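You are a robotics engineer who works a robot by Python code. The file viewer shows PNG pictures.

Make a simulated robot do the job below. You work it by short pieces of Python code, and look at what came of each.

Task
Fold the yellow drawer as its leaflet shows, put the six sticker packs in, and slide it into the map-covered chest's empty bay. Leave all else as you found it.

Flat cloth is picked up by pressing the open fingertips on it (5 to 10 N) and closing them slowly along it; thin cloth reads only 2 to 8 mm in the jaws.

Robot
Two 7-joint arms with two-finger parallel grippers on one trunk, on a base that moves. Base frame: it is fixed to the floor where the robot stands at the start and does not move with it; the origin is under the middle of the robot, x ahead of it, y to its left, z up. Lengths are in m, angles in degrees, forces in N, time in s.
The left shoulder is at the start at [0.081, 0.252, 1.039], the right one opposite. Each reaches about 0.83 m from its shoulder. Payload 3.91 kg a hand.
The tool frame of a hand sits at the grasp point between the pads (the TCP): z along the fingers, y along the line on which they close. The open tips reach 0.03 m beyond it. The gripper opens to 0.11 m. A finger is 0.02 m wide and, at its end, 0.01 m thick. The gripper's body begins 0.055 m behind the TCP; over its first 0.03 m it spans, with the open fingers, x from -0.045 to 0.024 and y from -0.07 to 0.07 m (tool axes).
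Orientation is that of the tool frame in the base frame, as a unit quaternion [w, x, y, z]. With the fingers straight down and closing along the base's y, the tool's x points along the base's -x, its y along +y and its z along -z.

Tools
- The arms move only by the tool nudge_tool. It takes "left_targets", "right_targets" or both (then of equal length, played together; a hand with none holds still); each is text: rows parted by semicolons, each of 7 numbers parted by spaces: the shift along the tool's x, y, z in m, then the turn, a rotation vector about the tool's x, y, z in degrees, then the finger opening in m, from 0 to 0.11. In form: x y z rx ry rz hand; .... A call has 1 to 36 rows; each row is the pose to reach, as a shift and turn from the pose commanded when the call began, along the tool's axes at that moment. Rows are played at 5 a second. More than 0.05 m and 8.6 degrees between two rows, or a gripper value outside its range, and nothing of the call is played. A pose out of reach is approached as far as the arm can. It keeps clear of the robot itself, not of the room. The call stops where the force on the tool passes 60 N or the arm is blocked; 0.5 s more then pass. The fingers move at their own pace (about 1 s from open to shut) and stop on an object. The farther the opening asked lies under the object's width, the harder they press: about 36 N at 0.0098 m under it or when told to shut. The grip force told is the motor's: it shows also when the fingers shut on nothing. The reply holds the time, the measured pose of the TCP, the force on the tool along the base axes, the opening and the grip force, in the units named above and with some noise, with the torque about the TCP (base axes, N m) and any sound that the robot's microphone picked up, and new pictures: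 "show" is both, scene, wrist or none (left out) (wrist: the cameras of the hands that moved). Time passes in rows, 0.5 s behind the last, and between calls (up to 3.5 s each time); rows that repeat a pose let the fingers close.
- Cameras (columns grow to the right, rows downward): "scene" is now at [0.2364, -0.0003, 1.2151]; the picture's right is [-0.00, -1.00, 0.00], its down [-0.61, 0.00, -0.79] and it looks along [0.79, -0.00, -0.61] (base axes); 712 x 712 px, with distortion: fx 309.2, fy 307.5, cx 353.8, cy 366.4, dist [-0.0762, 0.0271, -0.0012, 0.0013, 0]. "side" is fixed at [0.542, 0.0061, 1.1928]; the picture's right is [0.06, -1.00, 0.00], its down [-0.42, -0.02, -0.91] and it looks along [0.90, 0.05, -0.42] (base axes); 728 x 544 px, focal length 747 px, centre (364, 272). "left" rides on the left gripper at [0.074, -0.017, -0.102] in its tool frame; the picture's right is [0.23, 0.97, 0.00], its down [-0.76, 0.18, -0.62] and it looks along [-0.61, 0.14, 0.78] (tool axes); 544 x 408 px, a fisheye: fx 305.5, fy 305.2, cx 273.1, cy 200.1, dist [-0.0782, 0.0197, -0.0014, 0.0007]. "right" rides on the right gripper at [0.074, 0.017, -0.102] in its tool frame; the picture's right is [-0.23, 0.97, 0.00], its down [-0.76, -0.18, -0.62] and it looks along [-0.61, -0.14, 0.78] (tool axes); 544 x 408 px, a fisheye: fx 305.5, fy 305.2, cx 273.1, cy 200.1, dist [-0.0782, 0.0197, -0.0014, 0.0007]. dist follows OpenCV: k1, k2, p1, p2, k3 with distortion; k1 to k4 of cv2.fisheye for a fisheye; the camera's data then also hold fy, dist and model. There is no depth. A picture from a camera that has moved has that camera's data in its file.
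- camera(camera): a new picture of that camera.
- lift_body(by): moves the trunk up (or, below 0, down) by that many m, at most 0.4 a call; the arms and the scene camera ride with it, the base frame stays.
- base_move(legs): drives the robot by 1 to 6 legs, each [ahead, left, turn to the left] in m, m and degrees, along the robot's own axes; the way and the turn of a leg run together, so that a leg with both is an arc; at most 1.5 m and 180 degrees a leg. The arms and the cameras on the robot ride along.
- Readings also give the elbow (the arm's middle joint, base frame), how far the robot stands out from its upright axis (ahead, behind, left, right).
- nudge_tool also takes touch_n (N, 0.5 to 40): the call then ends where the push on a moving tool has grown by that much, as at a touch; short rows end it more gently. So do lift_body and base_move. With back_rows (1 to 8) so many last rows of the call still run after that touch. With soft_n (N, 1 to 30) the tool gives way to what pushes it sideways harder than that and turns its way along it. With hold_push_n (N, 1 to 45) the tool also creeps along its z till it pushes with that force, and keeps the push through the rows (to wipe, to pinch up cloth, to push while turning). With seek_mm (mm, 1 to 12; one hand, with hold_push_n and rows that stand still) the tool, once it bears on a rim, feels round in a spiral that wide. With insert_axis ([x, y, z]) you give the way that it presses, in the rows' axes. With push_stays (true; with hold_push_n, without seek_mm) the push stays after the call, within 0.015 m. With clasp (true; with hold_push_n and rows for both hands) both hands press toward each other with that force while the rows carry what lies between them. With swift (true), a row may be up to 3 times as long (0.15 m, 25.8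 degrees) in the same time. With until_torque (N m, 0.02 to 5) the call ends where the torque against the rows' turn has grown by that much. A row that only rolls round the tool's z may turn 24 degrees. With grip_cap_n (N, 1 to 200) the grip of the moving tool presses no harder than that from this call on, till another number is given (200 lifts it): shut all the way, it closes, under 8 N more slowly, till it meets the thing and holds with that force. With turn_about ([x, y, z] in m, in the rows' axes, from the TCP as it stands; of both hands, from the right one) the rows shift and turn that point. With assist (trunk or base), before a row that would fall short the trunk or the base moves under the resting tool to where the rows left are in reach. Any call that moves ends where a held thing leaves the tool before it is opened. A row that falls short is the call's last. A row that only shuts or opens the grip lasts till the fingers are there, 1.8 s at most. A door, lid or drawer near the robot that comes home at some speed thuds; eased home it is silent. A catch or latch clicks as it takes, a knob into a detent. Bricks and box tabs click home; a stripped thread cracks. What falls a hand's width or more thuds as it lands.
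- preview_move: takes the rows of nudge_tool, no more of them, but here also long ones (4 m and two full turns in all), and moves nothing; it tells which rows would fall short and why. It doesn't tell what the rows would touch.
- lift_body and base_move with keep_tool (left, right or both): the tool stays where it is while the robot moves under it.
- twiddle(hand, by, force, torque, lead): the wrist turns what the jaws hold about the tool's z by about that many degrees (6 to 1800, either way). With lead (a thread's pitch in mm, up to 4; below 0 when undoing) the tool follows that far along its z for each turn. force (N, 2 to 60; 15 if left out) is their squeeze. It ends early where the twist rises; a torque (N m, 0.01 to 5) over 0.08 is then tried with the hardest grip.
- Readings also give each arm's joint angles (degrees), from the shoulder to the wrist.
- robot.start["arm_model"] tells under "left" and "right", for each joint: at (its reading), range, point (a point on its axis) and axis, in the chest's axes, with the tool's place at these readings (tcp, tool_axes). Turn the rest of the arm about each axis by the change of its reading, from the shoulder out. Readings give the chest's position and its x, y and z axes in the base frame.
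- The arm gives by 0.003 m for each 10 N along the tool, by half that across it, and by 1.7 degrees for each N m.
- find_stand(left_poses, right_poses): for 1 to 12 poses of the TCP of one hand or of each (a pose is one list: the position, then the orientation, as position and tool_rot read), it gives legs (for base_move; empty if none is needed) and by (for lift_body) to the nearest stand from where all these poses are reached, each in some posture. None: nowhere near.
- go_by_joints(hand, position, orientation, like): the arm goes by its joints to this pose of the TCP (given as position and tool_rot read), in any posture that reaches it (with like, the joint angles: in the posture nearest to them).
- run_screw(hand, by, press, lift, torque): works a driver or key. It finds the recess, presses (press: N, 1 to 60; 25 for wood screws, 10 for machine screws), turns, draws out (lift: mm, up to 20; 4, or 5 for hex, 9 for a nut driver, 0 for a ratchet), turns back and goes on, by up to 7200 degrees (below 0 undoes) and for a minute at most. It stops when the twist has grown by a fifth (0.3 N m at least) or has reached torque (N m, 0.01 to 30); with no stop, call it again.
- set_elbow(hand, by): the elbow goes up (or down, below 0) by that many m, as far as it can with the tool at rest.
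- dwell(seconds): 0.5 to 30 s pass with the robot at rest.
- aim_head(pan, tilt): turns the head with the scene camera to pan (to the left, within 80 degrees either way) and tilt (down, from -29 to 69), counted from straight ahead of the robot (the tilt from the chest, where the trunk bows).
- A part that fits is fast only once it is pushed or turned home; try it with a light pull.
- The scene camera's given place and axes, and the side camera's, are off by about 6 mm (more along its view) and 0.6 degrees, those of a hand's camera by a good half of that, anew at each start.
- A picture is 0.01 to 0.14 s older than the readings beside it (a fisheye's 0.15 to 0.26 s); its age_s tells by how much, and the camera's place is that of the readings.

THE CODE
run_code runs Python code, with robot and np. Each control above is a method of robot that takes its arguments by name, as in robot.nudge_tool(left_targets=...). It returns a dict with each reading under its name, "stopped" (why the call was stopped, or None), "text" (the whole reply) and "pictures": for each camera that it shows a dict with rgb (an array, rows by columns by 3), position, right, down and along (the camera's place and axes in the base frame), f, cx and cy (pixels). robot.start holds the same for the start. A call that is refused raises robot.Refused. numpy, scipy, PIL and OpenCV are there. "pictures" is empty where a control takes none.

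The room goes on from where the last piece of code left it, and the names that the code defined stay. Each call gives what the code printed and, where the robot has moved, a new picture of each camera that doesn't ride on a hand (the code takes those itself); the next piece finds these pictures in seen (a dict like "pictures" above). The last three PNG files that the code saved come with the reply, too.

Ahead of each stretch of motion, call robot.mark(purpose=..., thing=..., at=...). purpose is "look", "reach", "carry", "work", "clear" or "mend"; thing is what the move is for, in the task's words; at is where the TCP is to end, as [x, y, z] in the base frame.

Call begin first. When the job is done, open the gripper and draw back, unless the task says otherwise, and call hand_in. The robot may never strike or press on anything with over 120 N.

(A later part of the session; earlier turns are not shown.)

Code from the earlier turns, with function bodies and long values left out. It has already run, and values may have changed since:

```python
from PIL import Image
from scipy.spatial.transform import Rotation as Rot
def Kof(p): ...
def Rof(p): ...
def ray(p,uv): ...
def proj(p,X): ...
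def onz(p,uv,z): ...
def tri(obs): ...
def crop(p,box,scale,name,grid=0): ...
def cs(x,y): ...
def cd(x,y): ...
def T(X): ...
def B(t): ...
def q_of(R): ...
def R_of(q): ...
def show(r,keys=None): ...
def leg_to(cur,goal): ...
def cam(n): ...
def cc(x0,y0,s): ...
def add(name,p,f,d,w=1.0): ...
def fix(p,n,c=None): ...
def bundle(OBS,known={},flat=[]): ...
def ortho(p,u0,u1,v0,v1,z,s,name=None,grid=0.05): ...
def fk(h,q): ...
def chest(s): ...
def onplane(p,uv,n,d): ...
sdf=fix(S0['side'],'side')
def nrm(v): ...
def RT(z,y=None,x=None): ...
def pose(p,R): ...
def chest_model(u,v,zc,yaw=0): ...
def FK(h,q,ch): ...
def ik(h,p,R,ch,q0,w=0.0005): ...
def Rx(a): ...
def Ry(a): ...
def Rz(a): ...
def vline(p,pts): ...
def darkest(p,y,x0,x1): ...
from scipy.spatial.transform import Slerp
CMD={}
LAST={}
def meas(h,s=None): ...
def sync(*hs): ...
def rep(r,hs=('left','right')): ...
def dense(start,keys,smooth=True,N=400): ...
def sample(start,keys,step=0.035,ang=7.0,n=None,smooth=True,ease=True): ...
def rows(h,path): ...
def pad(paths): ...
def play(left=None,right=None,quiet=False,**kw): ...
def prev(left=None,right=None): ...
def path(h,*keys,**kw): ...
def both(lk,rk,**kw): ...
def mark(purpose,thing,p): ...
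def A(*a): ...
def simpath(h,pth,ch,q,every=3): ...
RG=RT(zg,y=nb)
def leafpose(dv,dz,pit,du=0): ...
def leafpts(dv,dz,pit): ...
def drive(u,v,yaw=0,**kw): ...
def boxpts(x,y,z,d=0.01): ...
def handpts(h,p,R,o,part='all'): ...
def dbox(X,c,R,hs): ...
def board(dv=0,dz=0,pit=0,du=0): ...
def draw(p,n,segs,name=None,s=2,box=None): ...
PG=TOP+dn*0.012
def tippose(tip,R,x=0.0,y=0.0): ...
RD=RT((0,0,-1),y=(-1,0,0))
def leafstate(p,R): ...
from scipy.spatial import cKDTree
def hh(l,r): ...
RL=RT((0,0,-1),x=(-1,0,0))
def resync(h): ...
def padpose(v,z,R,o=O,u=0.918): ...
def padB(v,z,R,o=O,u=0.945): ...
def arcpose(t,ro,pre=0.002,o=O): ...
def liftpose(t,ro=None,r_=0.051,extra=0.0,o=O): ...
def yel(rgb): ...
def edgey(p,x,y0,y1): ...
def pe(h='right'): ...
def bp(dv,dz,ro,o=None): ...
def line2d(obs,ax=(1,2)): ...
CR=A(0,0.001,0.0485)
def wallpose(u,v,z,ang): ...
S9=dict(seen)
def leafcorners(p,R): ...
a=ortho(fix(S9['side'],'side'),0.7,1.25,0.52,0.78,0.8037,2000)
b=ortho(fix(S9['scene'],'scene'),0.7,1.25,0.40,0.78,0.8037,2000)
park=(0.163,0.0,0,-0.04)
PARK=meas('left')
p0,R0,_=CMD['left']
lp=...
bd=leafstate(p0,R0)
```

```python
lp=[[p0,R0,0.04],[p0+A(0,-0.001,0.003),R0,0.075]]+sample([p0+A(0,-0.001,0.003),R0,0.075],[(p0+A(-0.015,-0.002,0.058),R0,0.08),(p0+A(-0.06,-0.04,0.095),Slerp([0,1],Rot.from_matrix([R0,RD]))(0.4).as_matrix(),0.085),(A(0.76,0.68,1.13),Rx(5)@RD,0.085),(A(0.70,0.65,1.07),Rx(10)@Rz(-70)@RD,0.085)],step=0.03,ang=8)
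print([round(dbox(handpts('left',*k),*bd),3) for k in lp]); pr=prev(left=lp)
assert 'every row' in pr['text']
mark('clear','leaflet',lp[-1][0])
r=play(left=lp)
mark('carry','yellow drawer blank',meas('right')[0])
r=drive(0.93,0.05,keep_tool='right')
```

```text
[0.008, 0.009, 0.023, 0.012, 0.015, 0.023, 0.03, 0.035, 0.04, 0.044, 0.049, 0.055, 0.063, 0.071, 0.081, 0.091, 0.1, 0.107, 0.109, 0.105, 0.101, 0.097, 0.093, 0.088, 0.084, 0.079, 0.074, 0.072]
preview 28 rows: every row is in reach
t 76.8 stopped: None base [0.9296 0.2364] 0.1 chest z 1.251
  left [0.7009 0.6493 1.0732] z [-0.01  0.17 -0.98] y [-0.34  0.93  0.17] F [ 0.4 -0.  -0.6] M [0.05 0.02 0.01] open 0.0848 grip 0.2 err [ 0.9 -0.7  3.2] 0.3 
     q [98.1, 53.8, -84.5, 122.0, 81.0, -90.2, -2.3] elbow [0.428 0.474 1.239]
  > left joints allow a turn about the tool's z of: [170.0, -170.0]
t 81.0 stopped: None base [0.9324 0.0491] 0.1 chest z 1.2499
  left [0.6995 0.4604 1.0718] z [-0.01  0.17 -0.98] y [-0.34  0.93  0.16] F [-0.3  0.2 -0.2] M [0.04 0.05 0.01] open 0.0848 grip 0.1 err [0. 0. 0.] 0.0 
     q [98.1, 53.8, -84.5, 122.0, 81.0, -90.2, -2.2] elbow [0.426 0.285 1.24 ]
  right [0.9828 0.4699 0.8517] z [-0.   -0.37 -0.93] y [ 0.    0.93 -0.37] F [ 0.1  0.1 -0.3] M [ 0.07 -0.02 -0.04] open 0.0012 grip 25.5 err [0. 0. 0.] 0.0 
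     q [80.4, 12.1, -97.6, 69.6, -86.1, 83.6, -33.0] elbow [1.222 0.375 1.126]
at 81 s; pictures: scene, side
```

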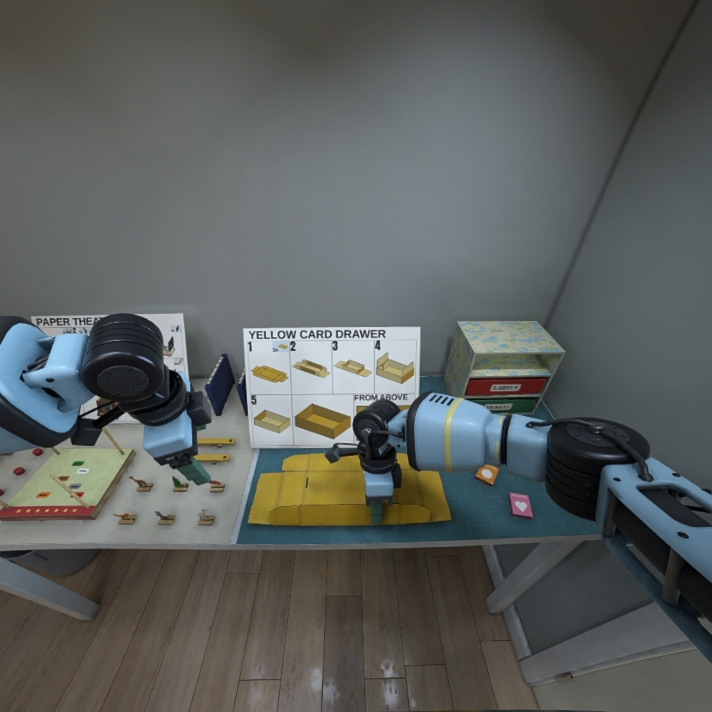

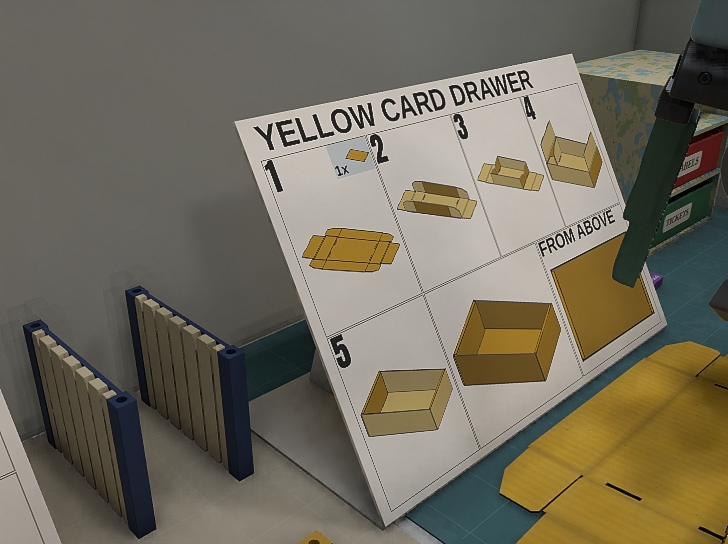

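```python
rp=path('right',wallpose(0.983,0.453,0.808,90),ang=5)
mark('work','yellow drawer: first side wall',rp[-1][0])
r=play(right=rp+[rp[-1]]*2,show='wrist')
h9=r['pictures']['right']; s9=cam('side')
crop(h9,(150,0,544,300),3.5,'a.png',20)
crop(s9,(480,320,728,544),4,'b.png',20)
```

```text
t 82.6 stopped: None base [0.9324 0.0492] 0.1 chest z 1.2513
  right [0.9827 0.4514 0.8568] z [-0.  0. -1.] y [-0.  1.  0.] F [-0.9  0.2 -0.7] M [ 0.05 -0.02  0.01] open 0.0012 grip 24.8 err [-0.3 -0.6  0.3] 0.3 
     q [83.5, 19.3, -103.2, 94.5, -108.4, 72.9, -10.1] elbow [1.266 0.372 1.143]
  > right joints allow a turn about the tool's z of: [220.0, -160.0]
  > left_mean force [-0.38, -0.53, -0.27]
  > right_mean force [0.1, -0.27, 0.38]
at 83 s; pictures: scene, side, a.png, b.png
```

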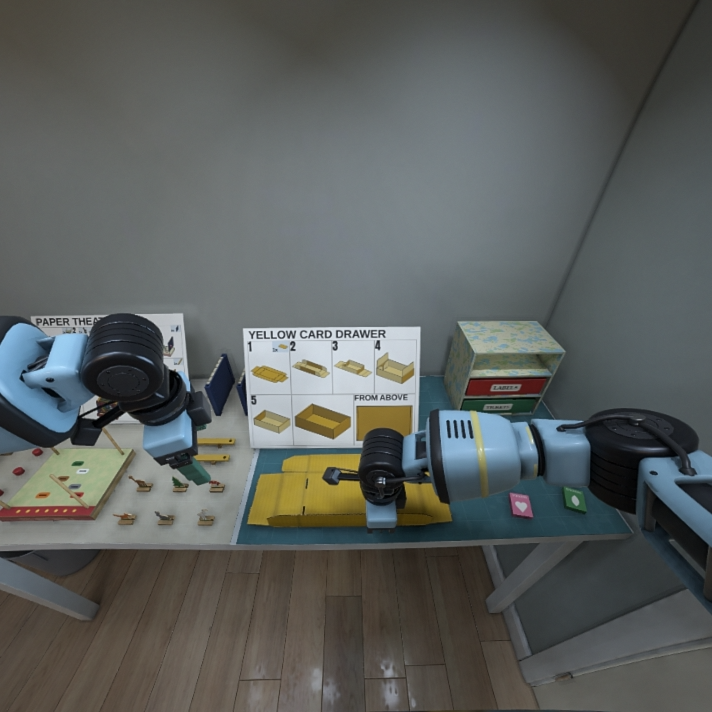

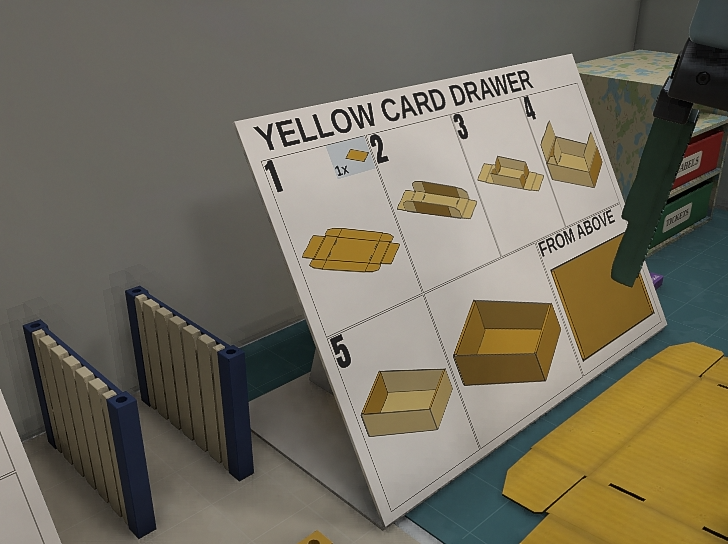

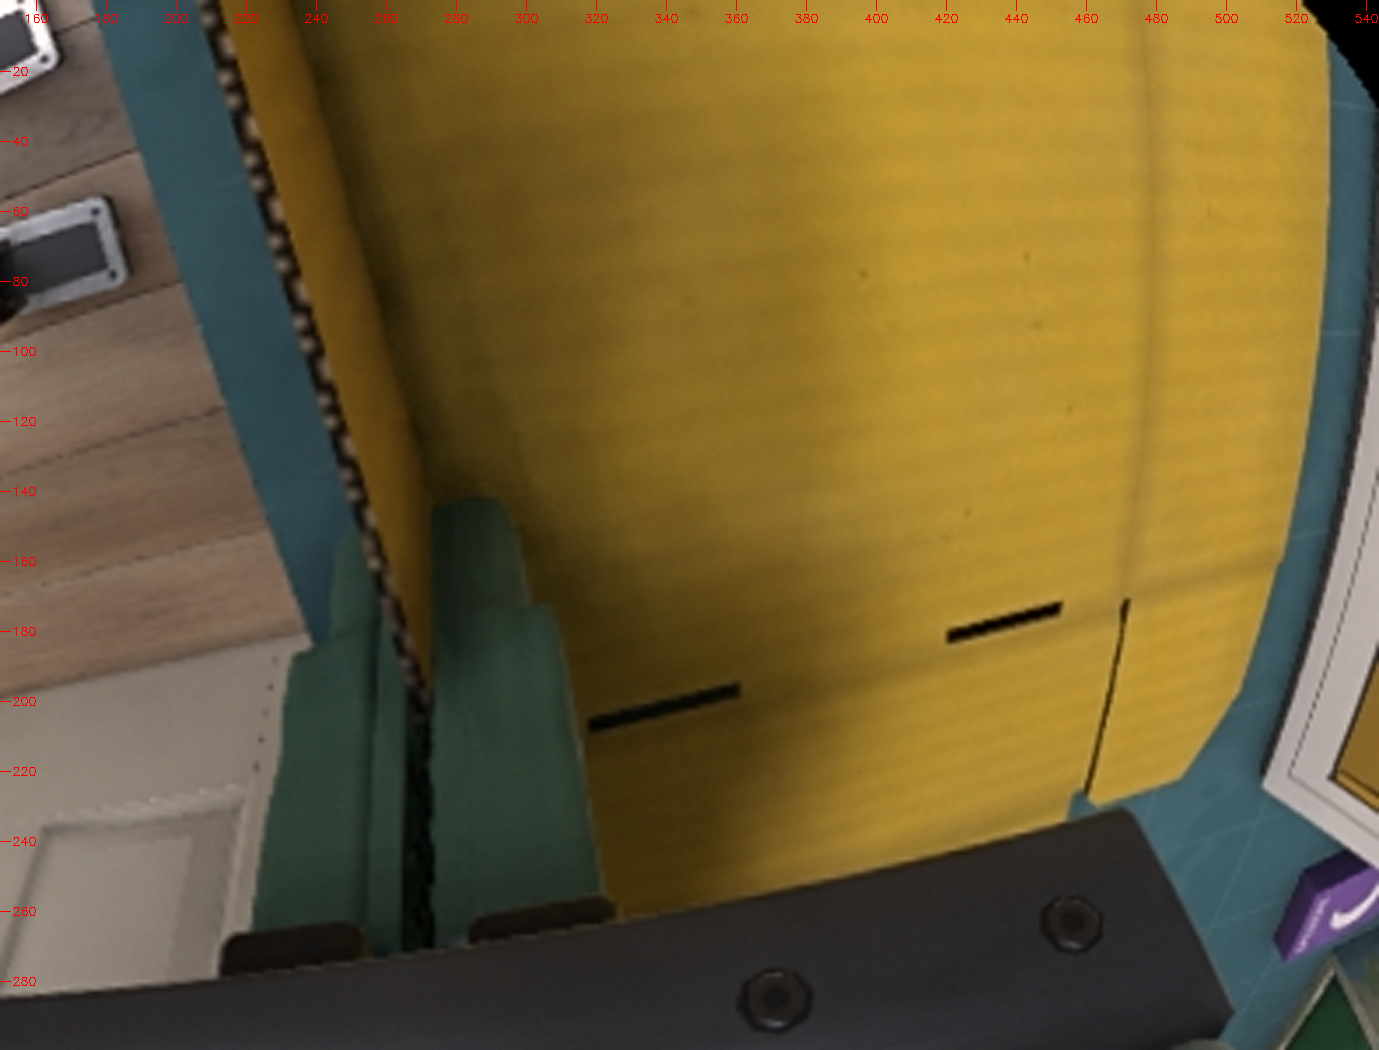

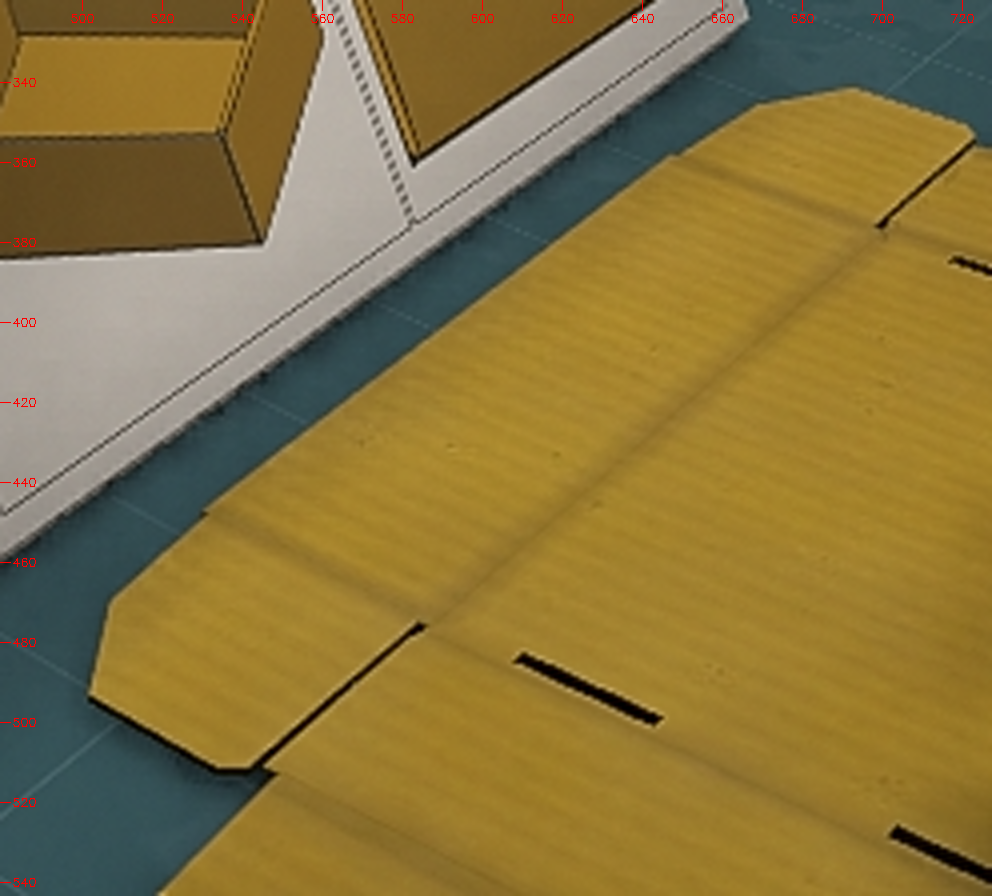

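```python
c=robot.camera(camera='right'); print([k for k in c if k!='pictures'], c['text'][:300])
rp=path('right',wallpose(0.983,0.44,0.868,90),step=0.018)
mark('carry','yellow drawer blank',rp[-1][0])
r=play(right=rp+[rp[-1]],show='wrist')
h10=r['pictures']['right']; s10=cam('side')
crop(h10,(150,0,544,300),3.5,'a.png',20)
crop(s10,(480,300,728,544),4,'b.png',20)
```

```text
['stopped', 'text', 'taken'] taken
t 84.1 stopped: None base [0.9324 0.0492] 0.1 chest z 1.2513
  right [0.9822 0.4381 0.9147] z [-0. -0. -1.] y [-0.  1. -0.] F [ 0.4 -0.9  0.1] M [ 0.02  0.01 -0.03] open 0.0012 grip 25.1 err [-0.8 -0.9 -1.8] 0.2 
     q [88.5, 21.4, -100.0, 102.6, -104.5, 78.5, -6.3] elbow [1.278 0.38  1.171]
  > right joints allow a turn about the tool's z of: [200.0, -160.0]
at 84 s; pictures: scene, side, a.png, b.png
```

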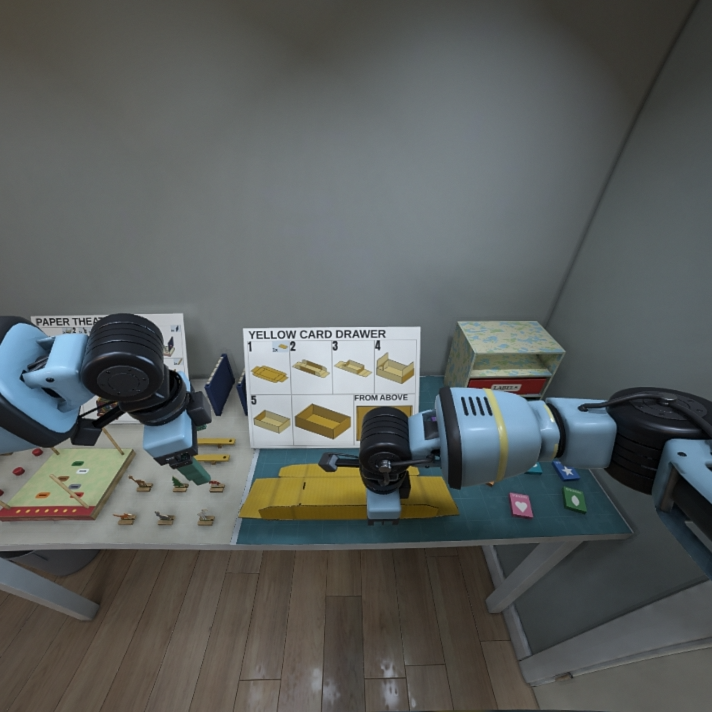

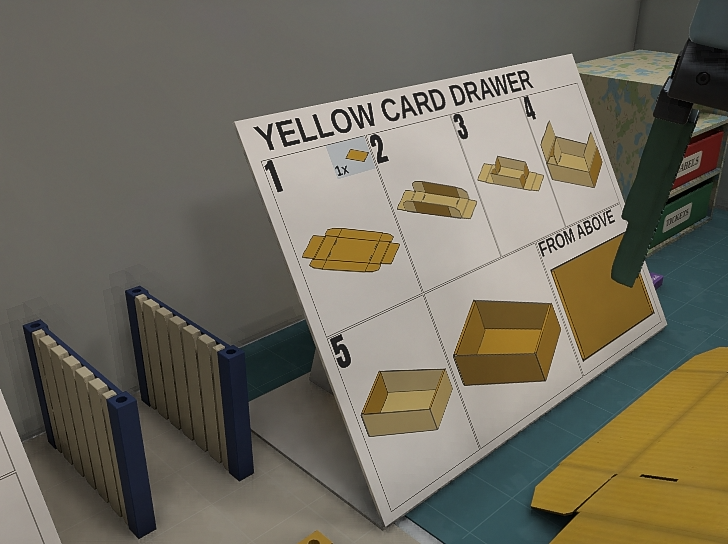

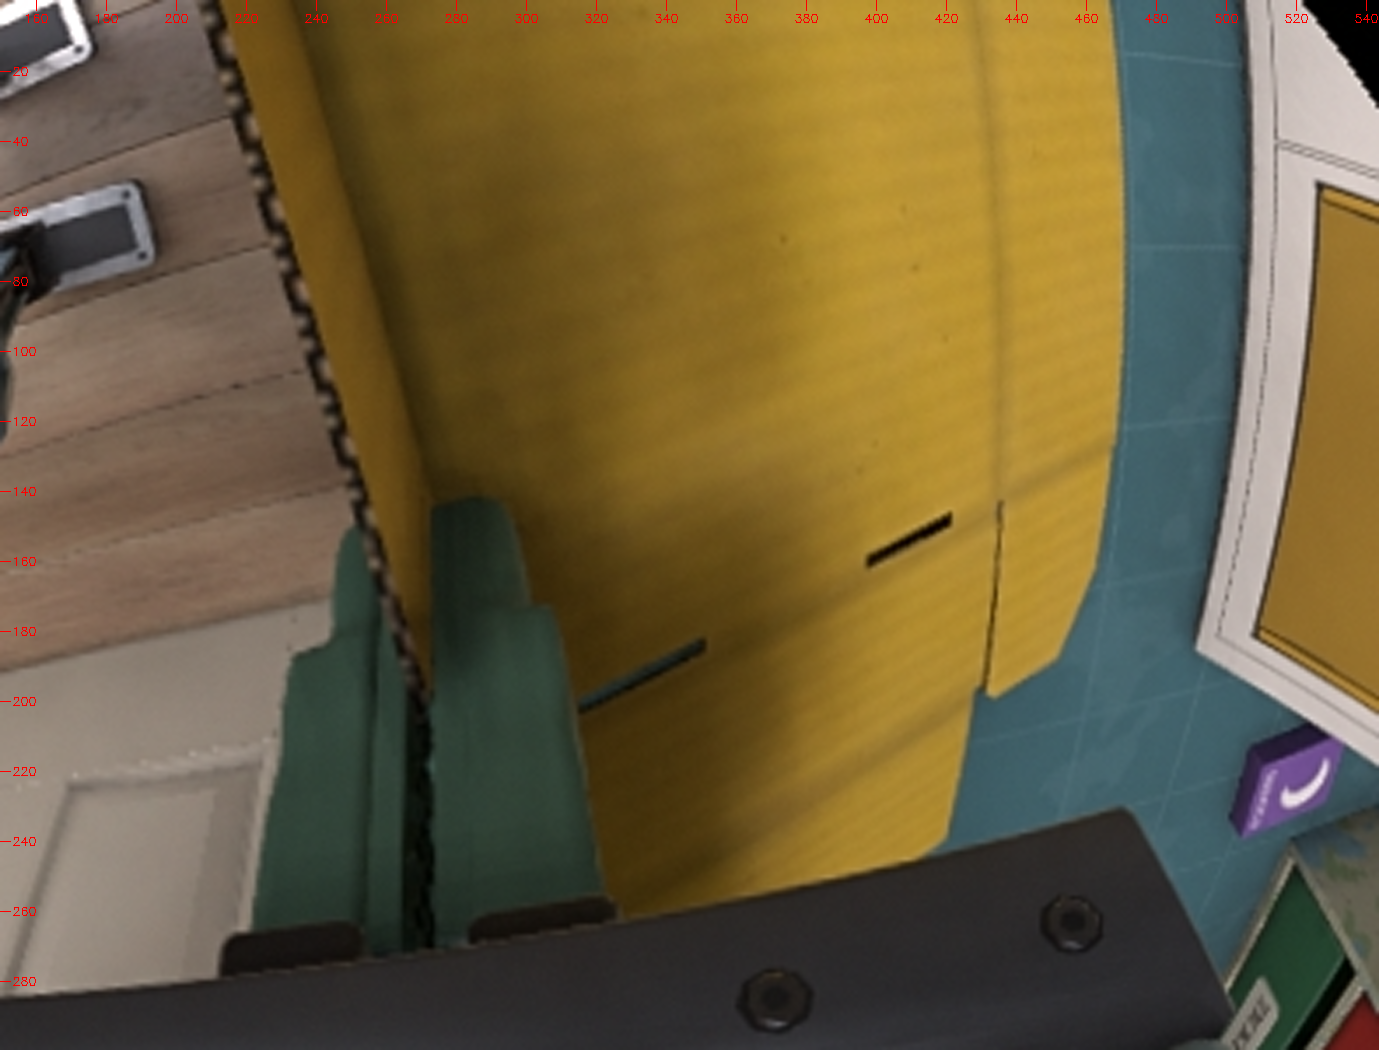

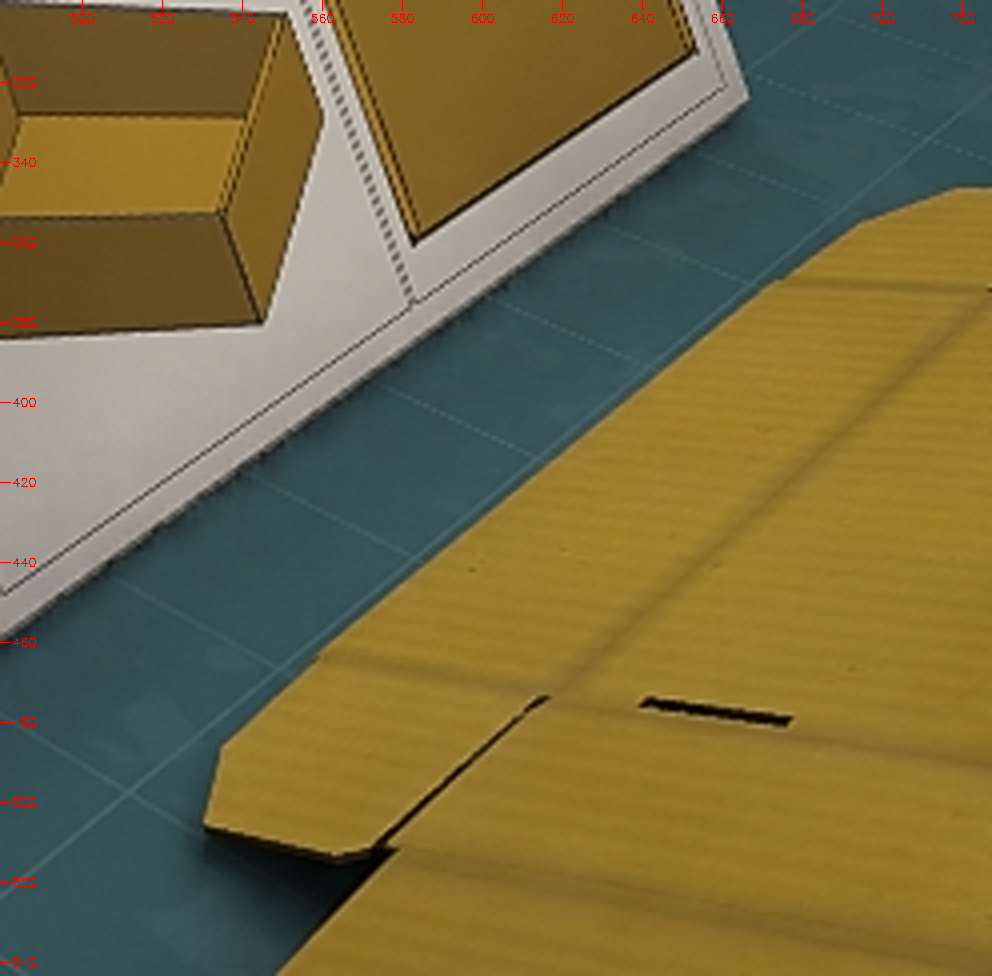

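```python
rp=path('right',wallpose(0.983,0.39,0.825,103),wallpose(0.983,0.352,0.797,116),wallpose(0.983,0.335,0.773,124),step=0.016,ang=4.5)
pr=prev(right=rp); assert 'every row' in pr['text']
mark('work','yellow drawer: first side wall',rp[-1][0])
r=play(right=rp+[rp[-1]]*2,show='wrist')
crop(r['pictures']['right'],(100,0,544,300),3,'a.png',20)
crop(cam('scene'),(220,400,500,620),4,'b.png',20)
```

```text
preview 10 rows: every row is in reach
t 86.7 stopped: None base [0.9324 0.0492] 0.1 chest z 1.2514
  right [0.9827 0.3611 0.8155] z [-0.01 -0.55 -0.83] y [ 0.    0.83 -0.55] F [-0.   2.5  4.7] M [ 0.35  0.02 -0.09] open 0.0013 grip 25.1 err [-0.3 -0.2  1.7] 0.7 
     q [73.2, 16.0, -99.8, 81.5, -83.0, 82.5, -25.4] elbow [1.249 0.354 1.093]
  > right joints allow a turn about the tool's z of: [200.0, -140.0]
  > left_mean force [0.01, -0.04, 0.02]
  > right_mean force [2.33, 1.23, 5.23]
at 87 s; pictures: scene, side, a.png, b.png
```

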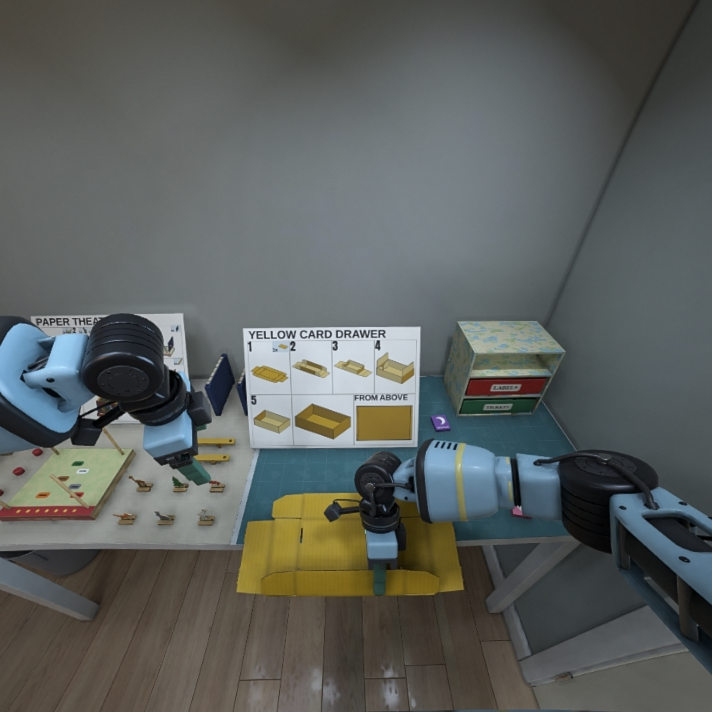

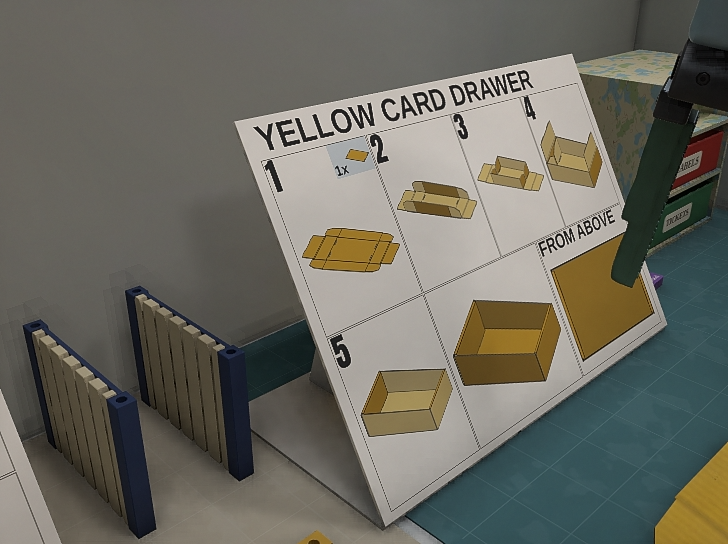

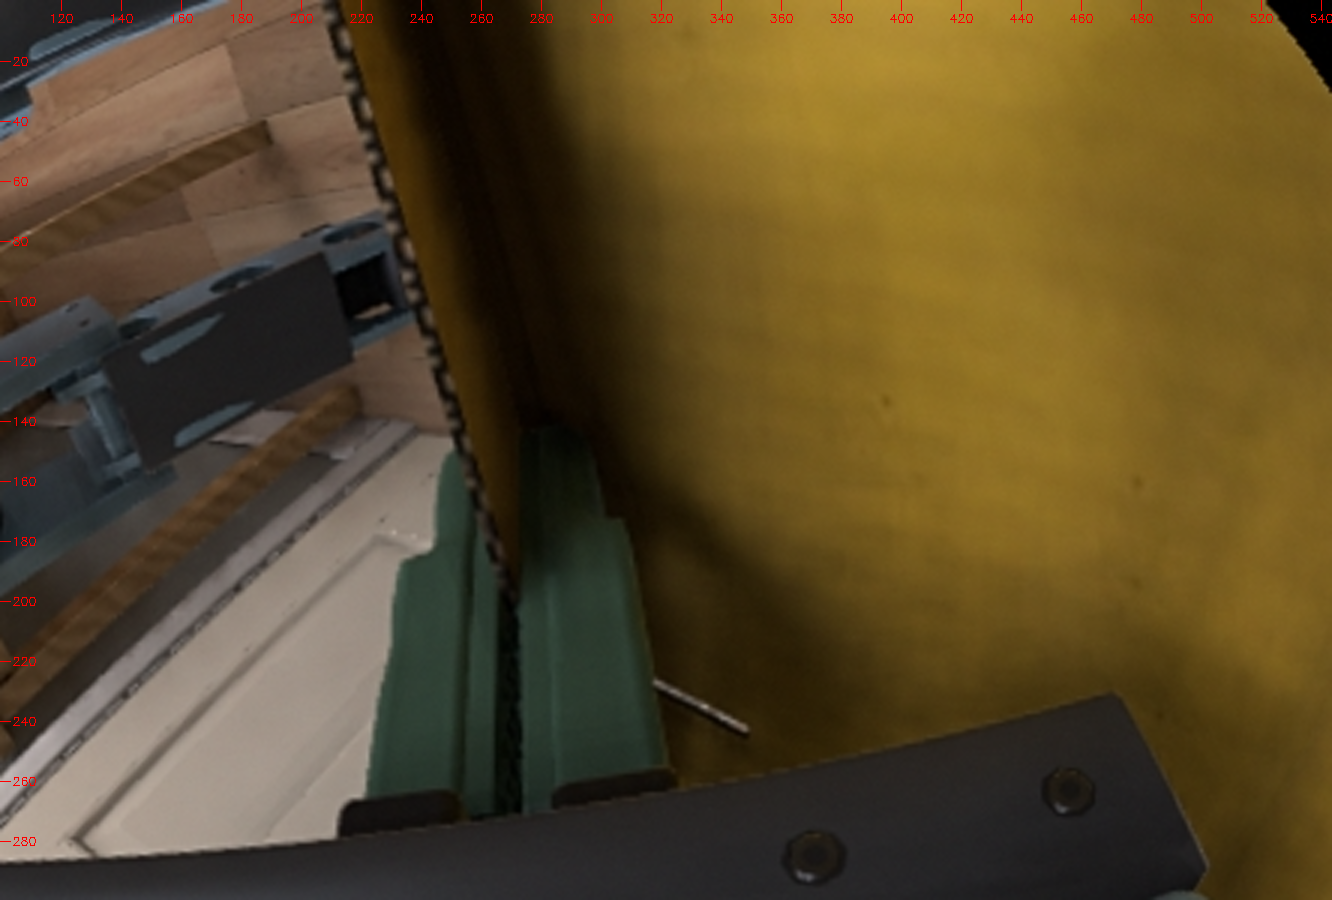

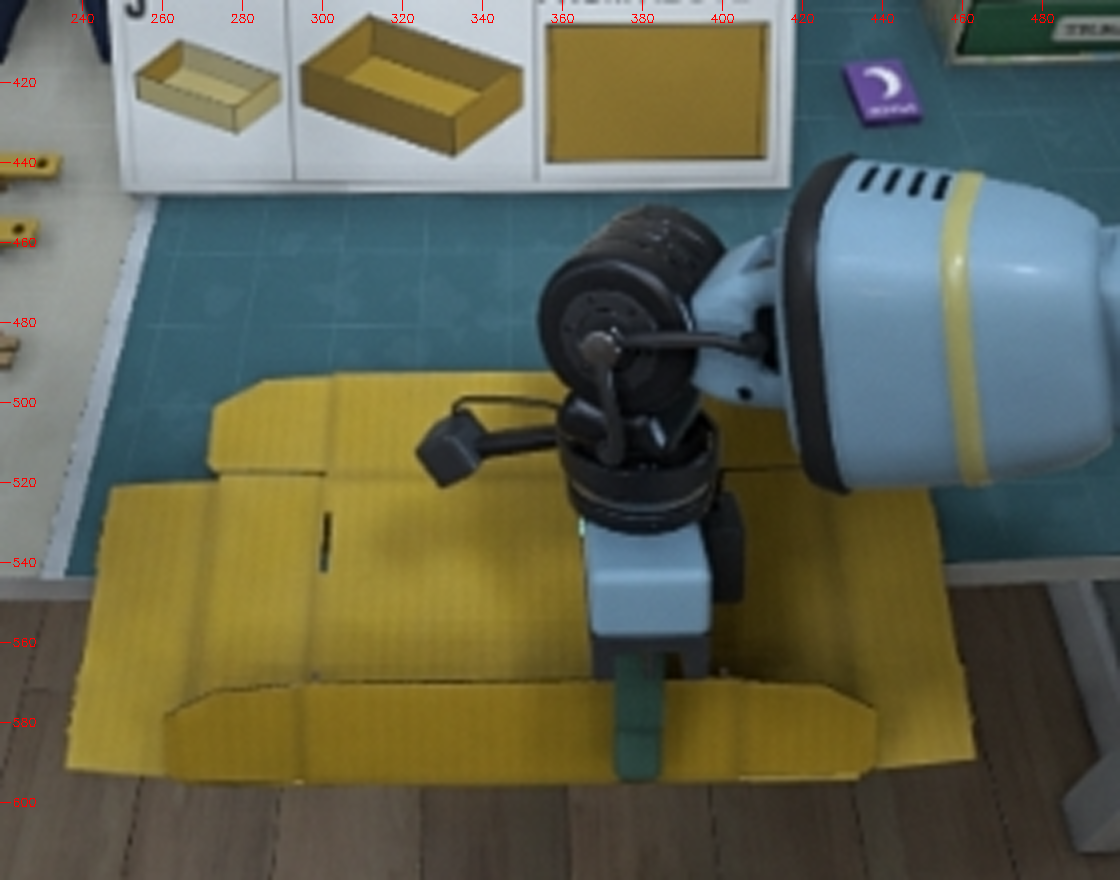

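```python
rp=path('right',wallpose(0.983,0.345,0.80,116),wallpose(0.983,0.365,0.85,100),wallpose(0.983,0.385,0.90,85),step=0.025,ang=7)
mark('carry','yellow drawer blank',rp[-1][0])
r=play(right=rp+[rp[-1]],show='wrist')
h11=r['pictures']['right']
crop(h11,(150,0,544,300),3.5,'a.png',20)
```

```text
t 88.4 stopped: None base [0.9324 0.0492] 0.1 chest z 1.2516
  right [0.9847 0.3783 0.9485] z [-0.    0.08 -1.  ] y [0.   1.   0.08] F [ 0.4  0.1 -0.5] M [-0.04 -0.03 -0.03] open 0.0013 grip 25.1 err [ 1.7 -1.5  0.3] 0.3 
     q [91.4, 23.5, -101.0, 119.5, -109.6, 82.0, 8.7] elbow [1.289 0.379 1.189]
  > right joints allow a turn about the tool's z of: [180.0, -180.0]
at 88 s; pictures: scene, side, a.png
```

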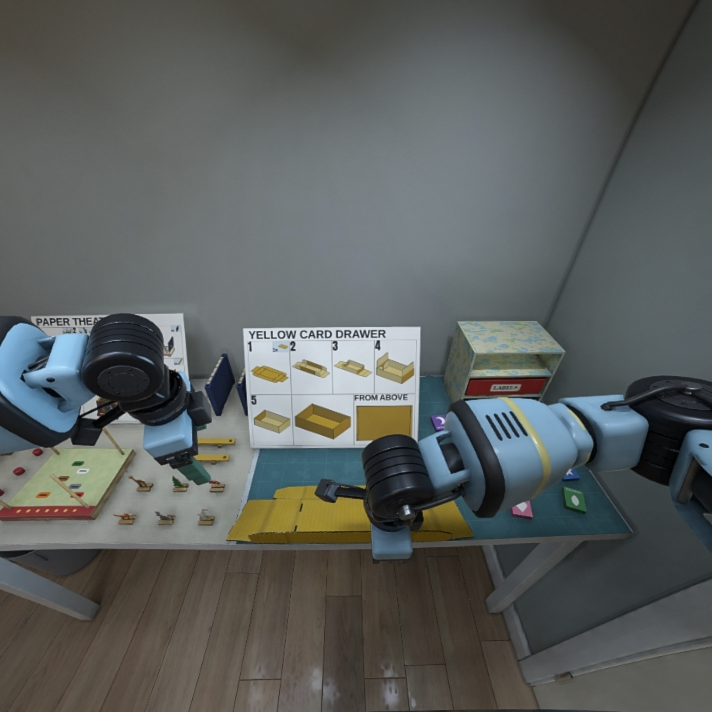

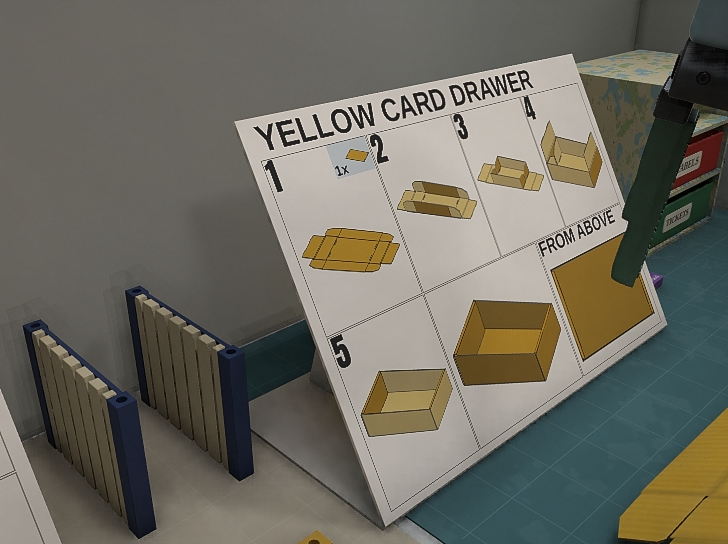

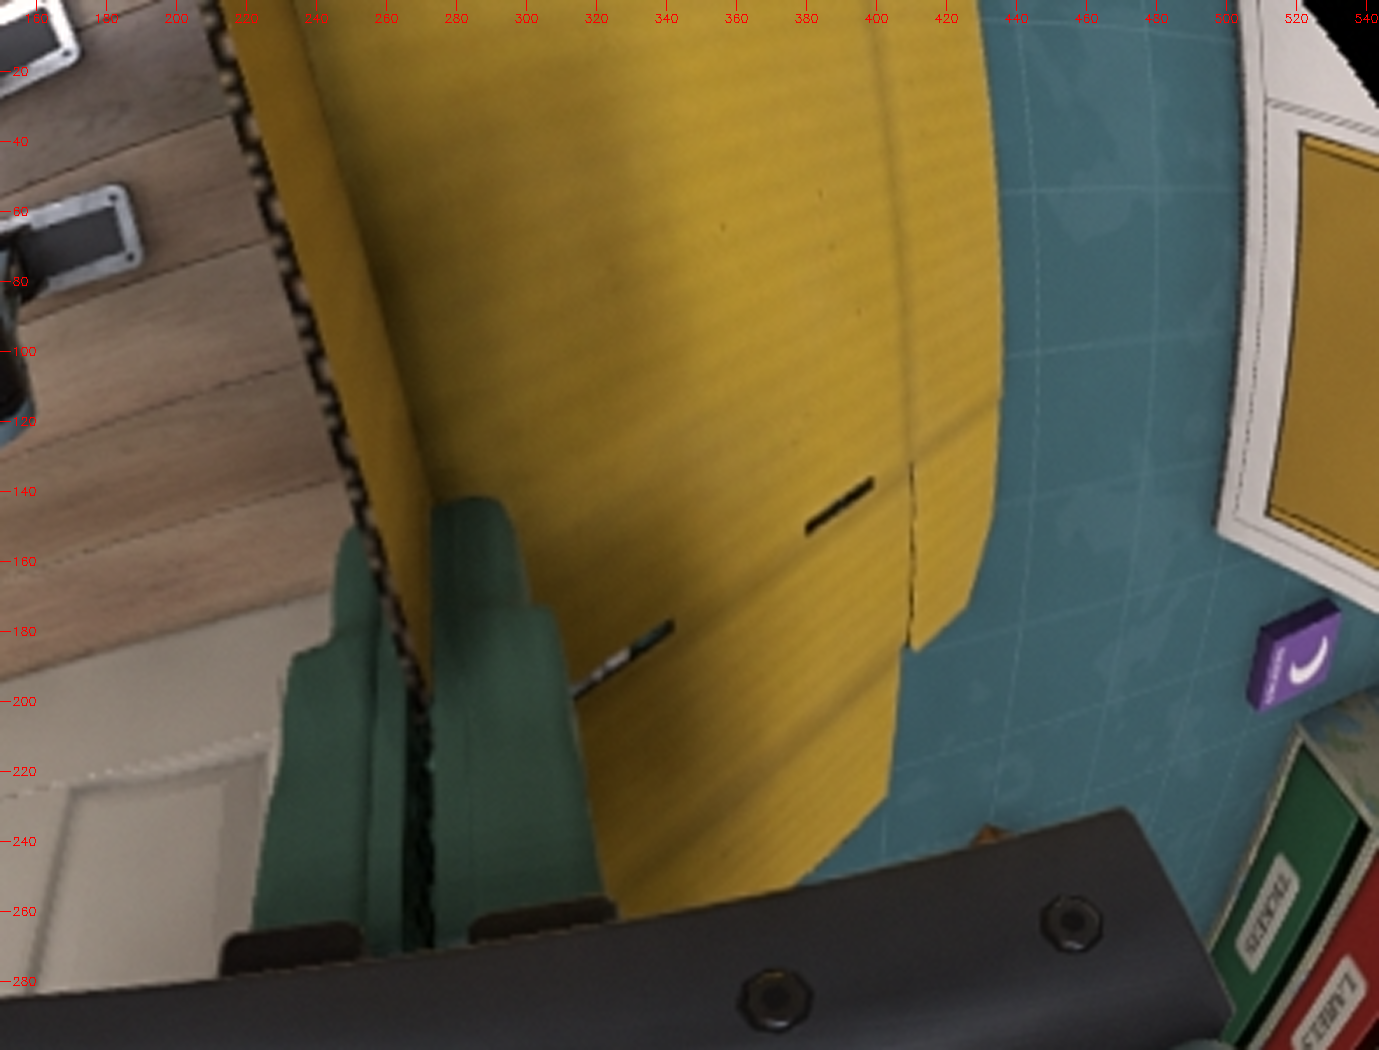

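```python
def toolray(p,uv,n,pR):
    q=fix(p,n); return pR[1].T@(T(q['position'])-pR[0]), pR[1].T@T(ray(q,uv))
pR=meas('right'); f3=cc(150,0,3.5)
def foldang(uv,L):
    o,d=toolray(h11,uv,'right',pR); o=o[1:]-CR[1:]; d=nrm(d[1:]); b=o@d; t=-b+np.sqrt(b*b-(o@o-L*L)); x=o+d*t; return round(float(np.degrees(np.arctan2(x[0],x[1]))),1)
print('now',foldang(f3(911,463),0.1335),foldang(f3(1001,400),0.185))
print('h10',foldang(f3(1001,502),0.1335),foldang(f3(1116,440),0.185))
print('h9',foldang(f3(1127,600),0.1335),foldang(f3(1282,557),0.185))
s11=cam('side'); crop(s11,(560,380,728,544),5,'b.png',20)
print(T(onz(sdf,(617,540),0.8037)))
```

```text
now 55.5 55.5
h10 68.2 68.1
h9 88.5 87.9
[0.7921 0.5327 0.8037]
at 88 s; pictures: b.png
```

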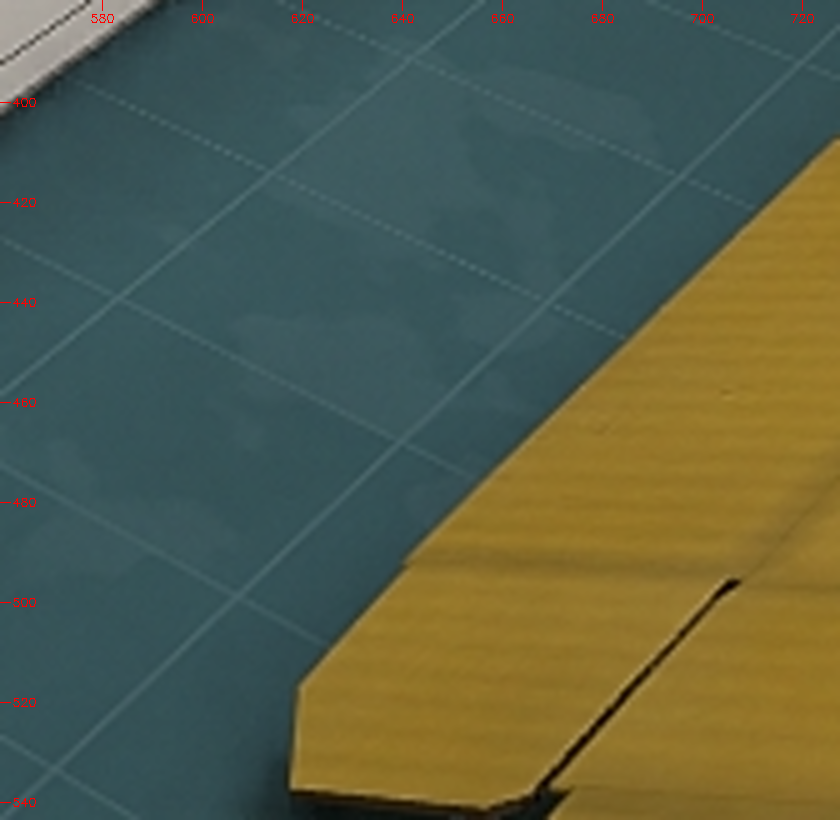

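```python
sync('right')
def blankpts(p,R,fold=57):
    f=np.radians(fold); d=A(0,np.sin(f),np.cos(f)); out=[]
    for a in np.linspace(-0.16,0.26,8):
        for s in(0,0.066,0.133): out.append(CR+A(a,0,0)+d*s)
    for a in np.linspace(-0.11,0.21,6): out.append(CR+A(a,0,0)+d*0.185); out.append(CR+A(a,0,-0.052))
    return p+np.array(out)@R.T
def turnpose(u,v,z,psi,ang=85): R=Rz(-psi)@Rx(90-ang)@RL; return [A(u,v,z)-R@CR,R,0.0]
keys=[turnpose(0.975,0.39,0.925,20),turnpose(0.955,0.385,0.935,60),turnpose(0.93,0.40,0.935,100),turnpose(0.905,0.46,0.93,140),turnpose(0.89,0.535,0.90,172),turnpose(0.888,0.552,0.85,180,88),turnpose(0.888,0.552,0.807,180,90)]
rp=path('right',*keys,step=0.025,ang=7.5)
LB=leafstate(*PARK); Lh=handpts('left',*CMD['left'])
for k in rp[::2]:
    X=blankpts(*k[:2]); on=X[X[:,1]>0.421]
    print(X.min(0).round(3),X.max(0).round(3),'low on table',on[:,2].min().round(3) if len(on) else None,'leaflet',round(dbox(X,*LB),3),'left',round(float(cKDTree(Lh).query(np.vstack([X,handpts('right',*k)]))[0].min()),3))
pr=prev(right=rp); q=simpath('right',rp,chest(LAST['r']),LAST['r']['right_joint angles'],5)
```

```text
[0.723 0.373 0.819] [1.15  0.563 0.959] low on table 0.819 leaflet 0.086 left 0.091
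[0.73  0.338 0.838] [1.165 0.613 0.976] low on table 0.838 leaflet 0.048 left 0.083
[0.752 0.3   0.844] [1.167 0.641 0.982] low on table 0.844 leaflet 0.026 left 0.11
[0.789 0.266 0.847] [1.156 0.659 0.986] low on table 0.847 leaflet 0.018 left 0.097
[0.837 0.242 0.848] [1.148 0.67  0.987] low on table 0.848 leaflet 0.015 left 0.085
[0.892 0.232 0.848] [1.126 0.667 0.987] low on table 0.848 leaflet 0.018 left 0.086
[0.923 0.229 0.848] [1.109 0.655 0.987] low on table 0.848 leaflet 0.033 left 0.082
[0.875 0.219 0.848] [1.145 0.654 0.987] low on table 0.848 leaflet 0.06 left 0.063
[0.828 0.231 0.846] [1.166 0.647 0.985] low on table 0.846 leaflet 0.065 left 0.052
[0.787 0.261 0.844] [1.178 0.63  0.982] low on table 0.844 leaflet 0.078 left 0.064
[0.756 0.294 0.837] [1.183 0.608 0.976] low on table 0.837 leaflet 0.097 left 0.085
[0.735 0.343 0.821] [1.171 0.582 0.959] low on table 0.845 leaflet 0.115 left 0.097
[0.729 0.384 0.775] [1.153 0.561 0.92 ] low on table 0.801 leaflet 0.11 left 0.101
[0.728 0.397 0.719] [1.148 0.553 0.87 ] low on table 0.747 leaflet 0.095 left 0.1
preview 28 rows: every row is in reach
0 [0.982 0.38  0.955] [  92.   23. -100.  119. -109.   83.   13.] el [1.29 0.38 1.19] wr [0.98 0.36 1.14] 0 0
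5 [0.961 0.384 0.981] [  91.   18.  -95.  116. -105.   91.   49.] el [1.26 0.39 1.19] wr [0.95 0.37 1.17] 0 0
10 [0.939 0.387 0.983] [  89.   13.  -91.  109. -103.   95.   85.] el [1.23 0.39 1.18] wr [0.92 0.38 1.17] 0 0
15 [0.915 0.419 0.982] [  87.    9.  -88.   98. -101.   96.  114.] el [1.21 0.39 1.17] wr [0.9  0.43 1.17] 0 0
20 [0.896 0.494 0.972] [  86.    3.  -84.   77. -102.   94.  135.] el [1.17 0.39 1.16] wr [0.89 0.51 1.16] 0 0
25 [0.888 0.555 0.891] [  80.   -4.  -86.   53. -108.   83.  147.] el [1.13 0.37 1.13] wr [0.89 0.56 1.08] 0 0
27 [0.888 0.553 0.856] [  77.   -5.  -88.   50. -111.   78.  147.] el [1.12 0.37 1.12] wr [0.89 0.55 1.05] 0 0
at 88 s; pictures: scene, side
```

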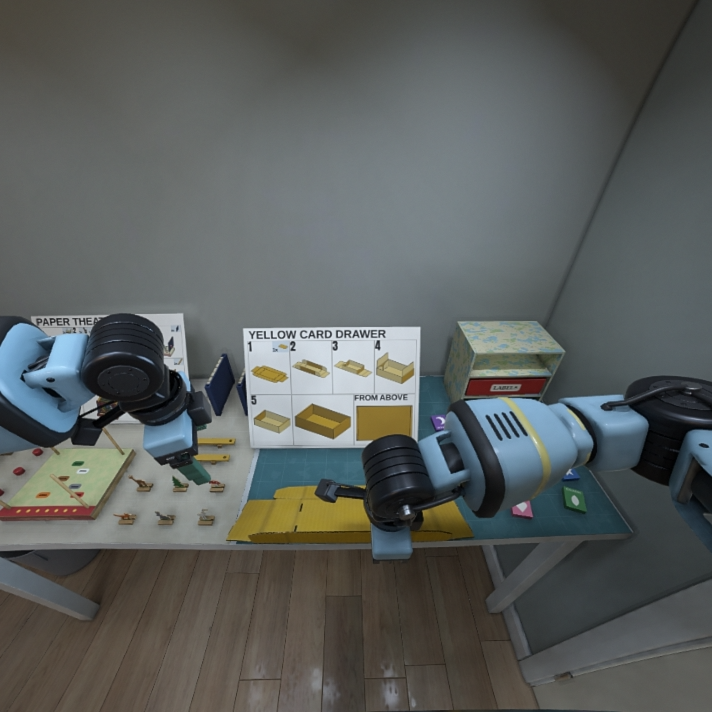

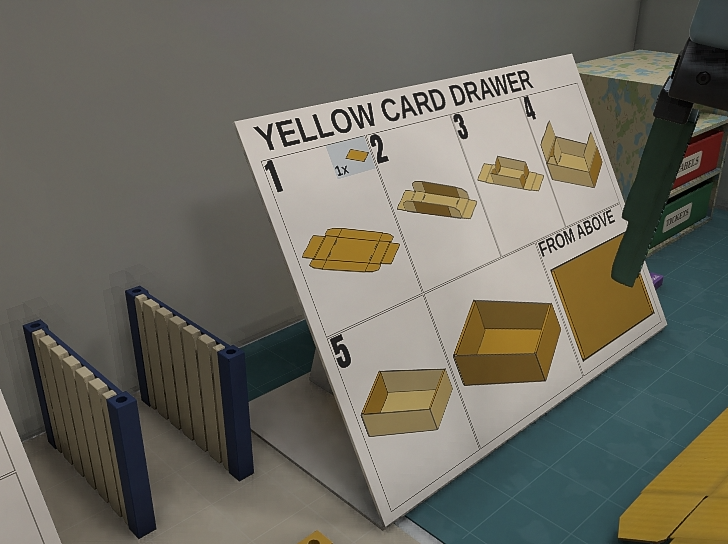

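```python
keys=[turnpose(0.975,0.383,0.925,20),turnpose(0.955,0.373,0.935,60),turnpose(0.93,0.39,0.935,100),turnpose(0.905,0.46,0.93,140),turnpose(0.89,0.535,0.90,172),turnpose(0.888,0.552,0.85,180,88),turnpose(0.888,0.552,0.806,180,90)]
rp=path('right',*keys,step=0.022,ang=7.5)
mark('carry','yellow drawer blank',rp[-1][0])
r=play(right=rp)
p0,R0,_=CMD['right']
mark('clear','yellow drawer: first side wall',p0+A(0,0.01,0.02))
r=play(right=[[p0,R0,0.015],[p0+A(0,0.002,0.002),R0,0.035],[p0+A(0,0.006,0.008),R0,0.055],[p0+A(0,0.01,0.02),R0,0.075]],show='wrist')
h12=r['pictures']['right']; s12=cam('side')
crop(h12,(0,0,544,300),2.6,'a.png',20); crop(s12,(480,300,728,544),4,'b.png',20)
```

```text
t 94.7 stopped: None base [0.9324 0.0492] 0.1 chest z 1.2517
  right [0.8894 0.5553 0.852 ] z [ 0. -0. -1.] y [ 0. -1.  0.] F [-0.4 -0.1  0.2] M [-0.04 -0.04  0.03] open 0.0013 grip 25.6 err [ 1.4  2.3 -2.5] 0.4 
     q [76.6, -5.8, -86.9, 48.7, -112.0, 78.7, 145.8] elbow [1.119 0.364 1.116]
  > right joints allow a turn about the tool's z of: [30.0, -320.0]
t 96.2 stopped: None base [0.9324 0.0492] 0.1 chest z 1.2517
  right [0.887  0.5636 0.8729] z [ 0.01 -0.   -1.  ] y [ 0.01 -1.    0.  ] F [ 0.4 -0.  -0.1] M [-0.01  0.02 -0.02] open 0.0749 grip 0.0 err [-1.   0.6 -1.6] 0.5 
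     q [78.6, -6.4, -85.9, 47.8, -110.9, 80.4, 144.8] elbow [1.115 0.371 1.126]
  > right joints allow a turn about the tool's z of: [30.0, -320.0]
at 96 s; pictures: scene, side, a.png, b.png
```

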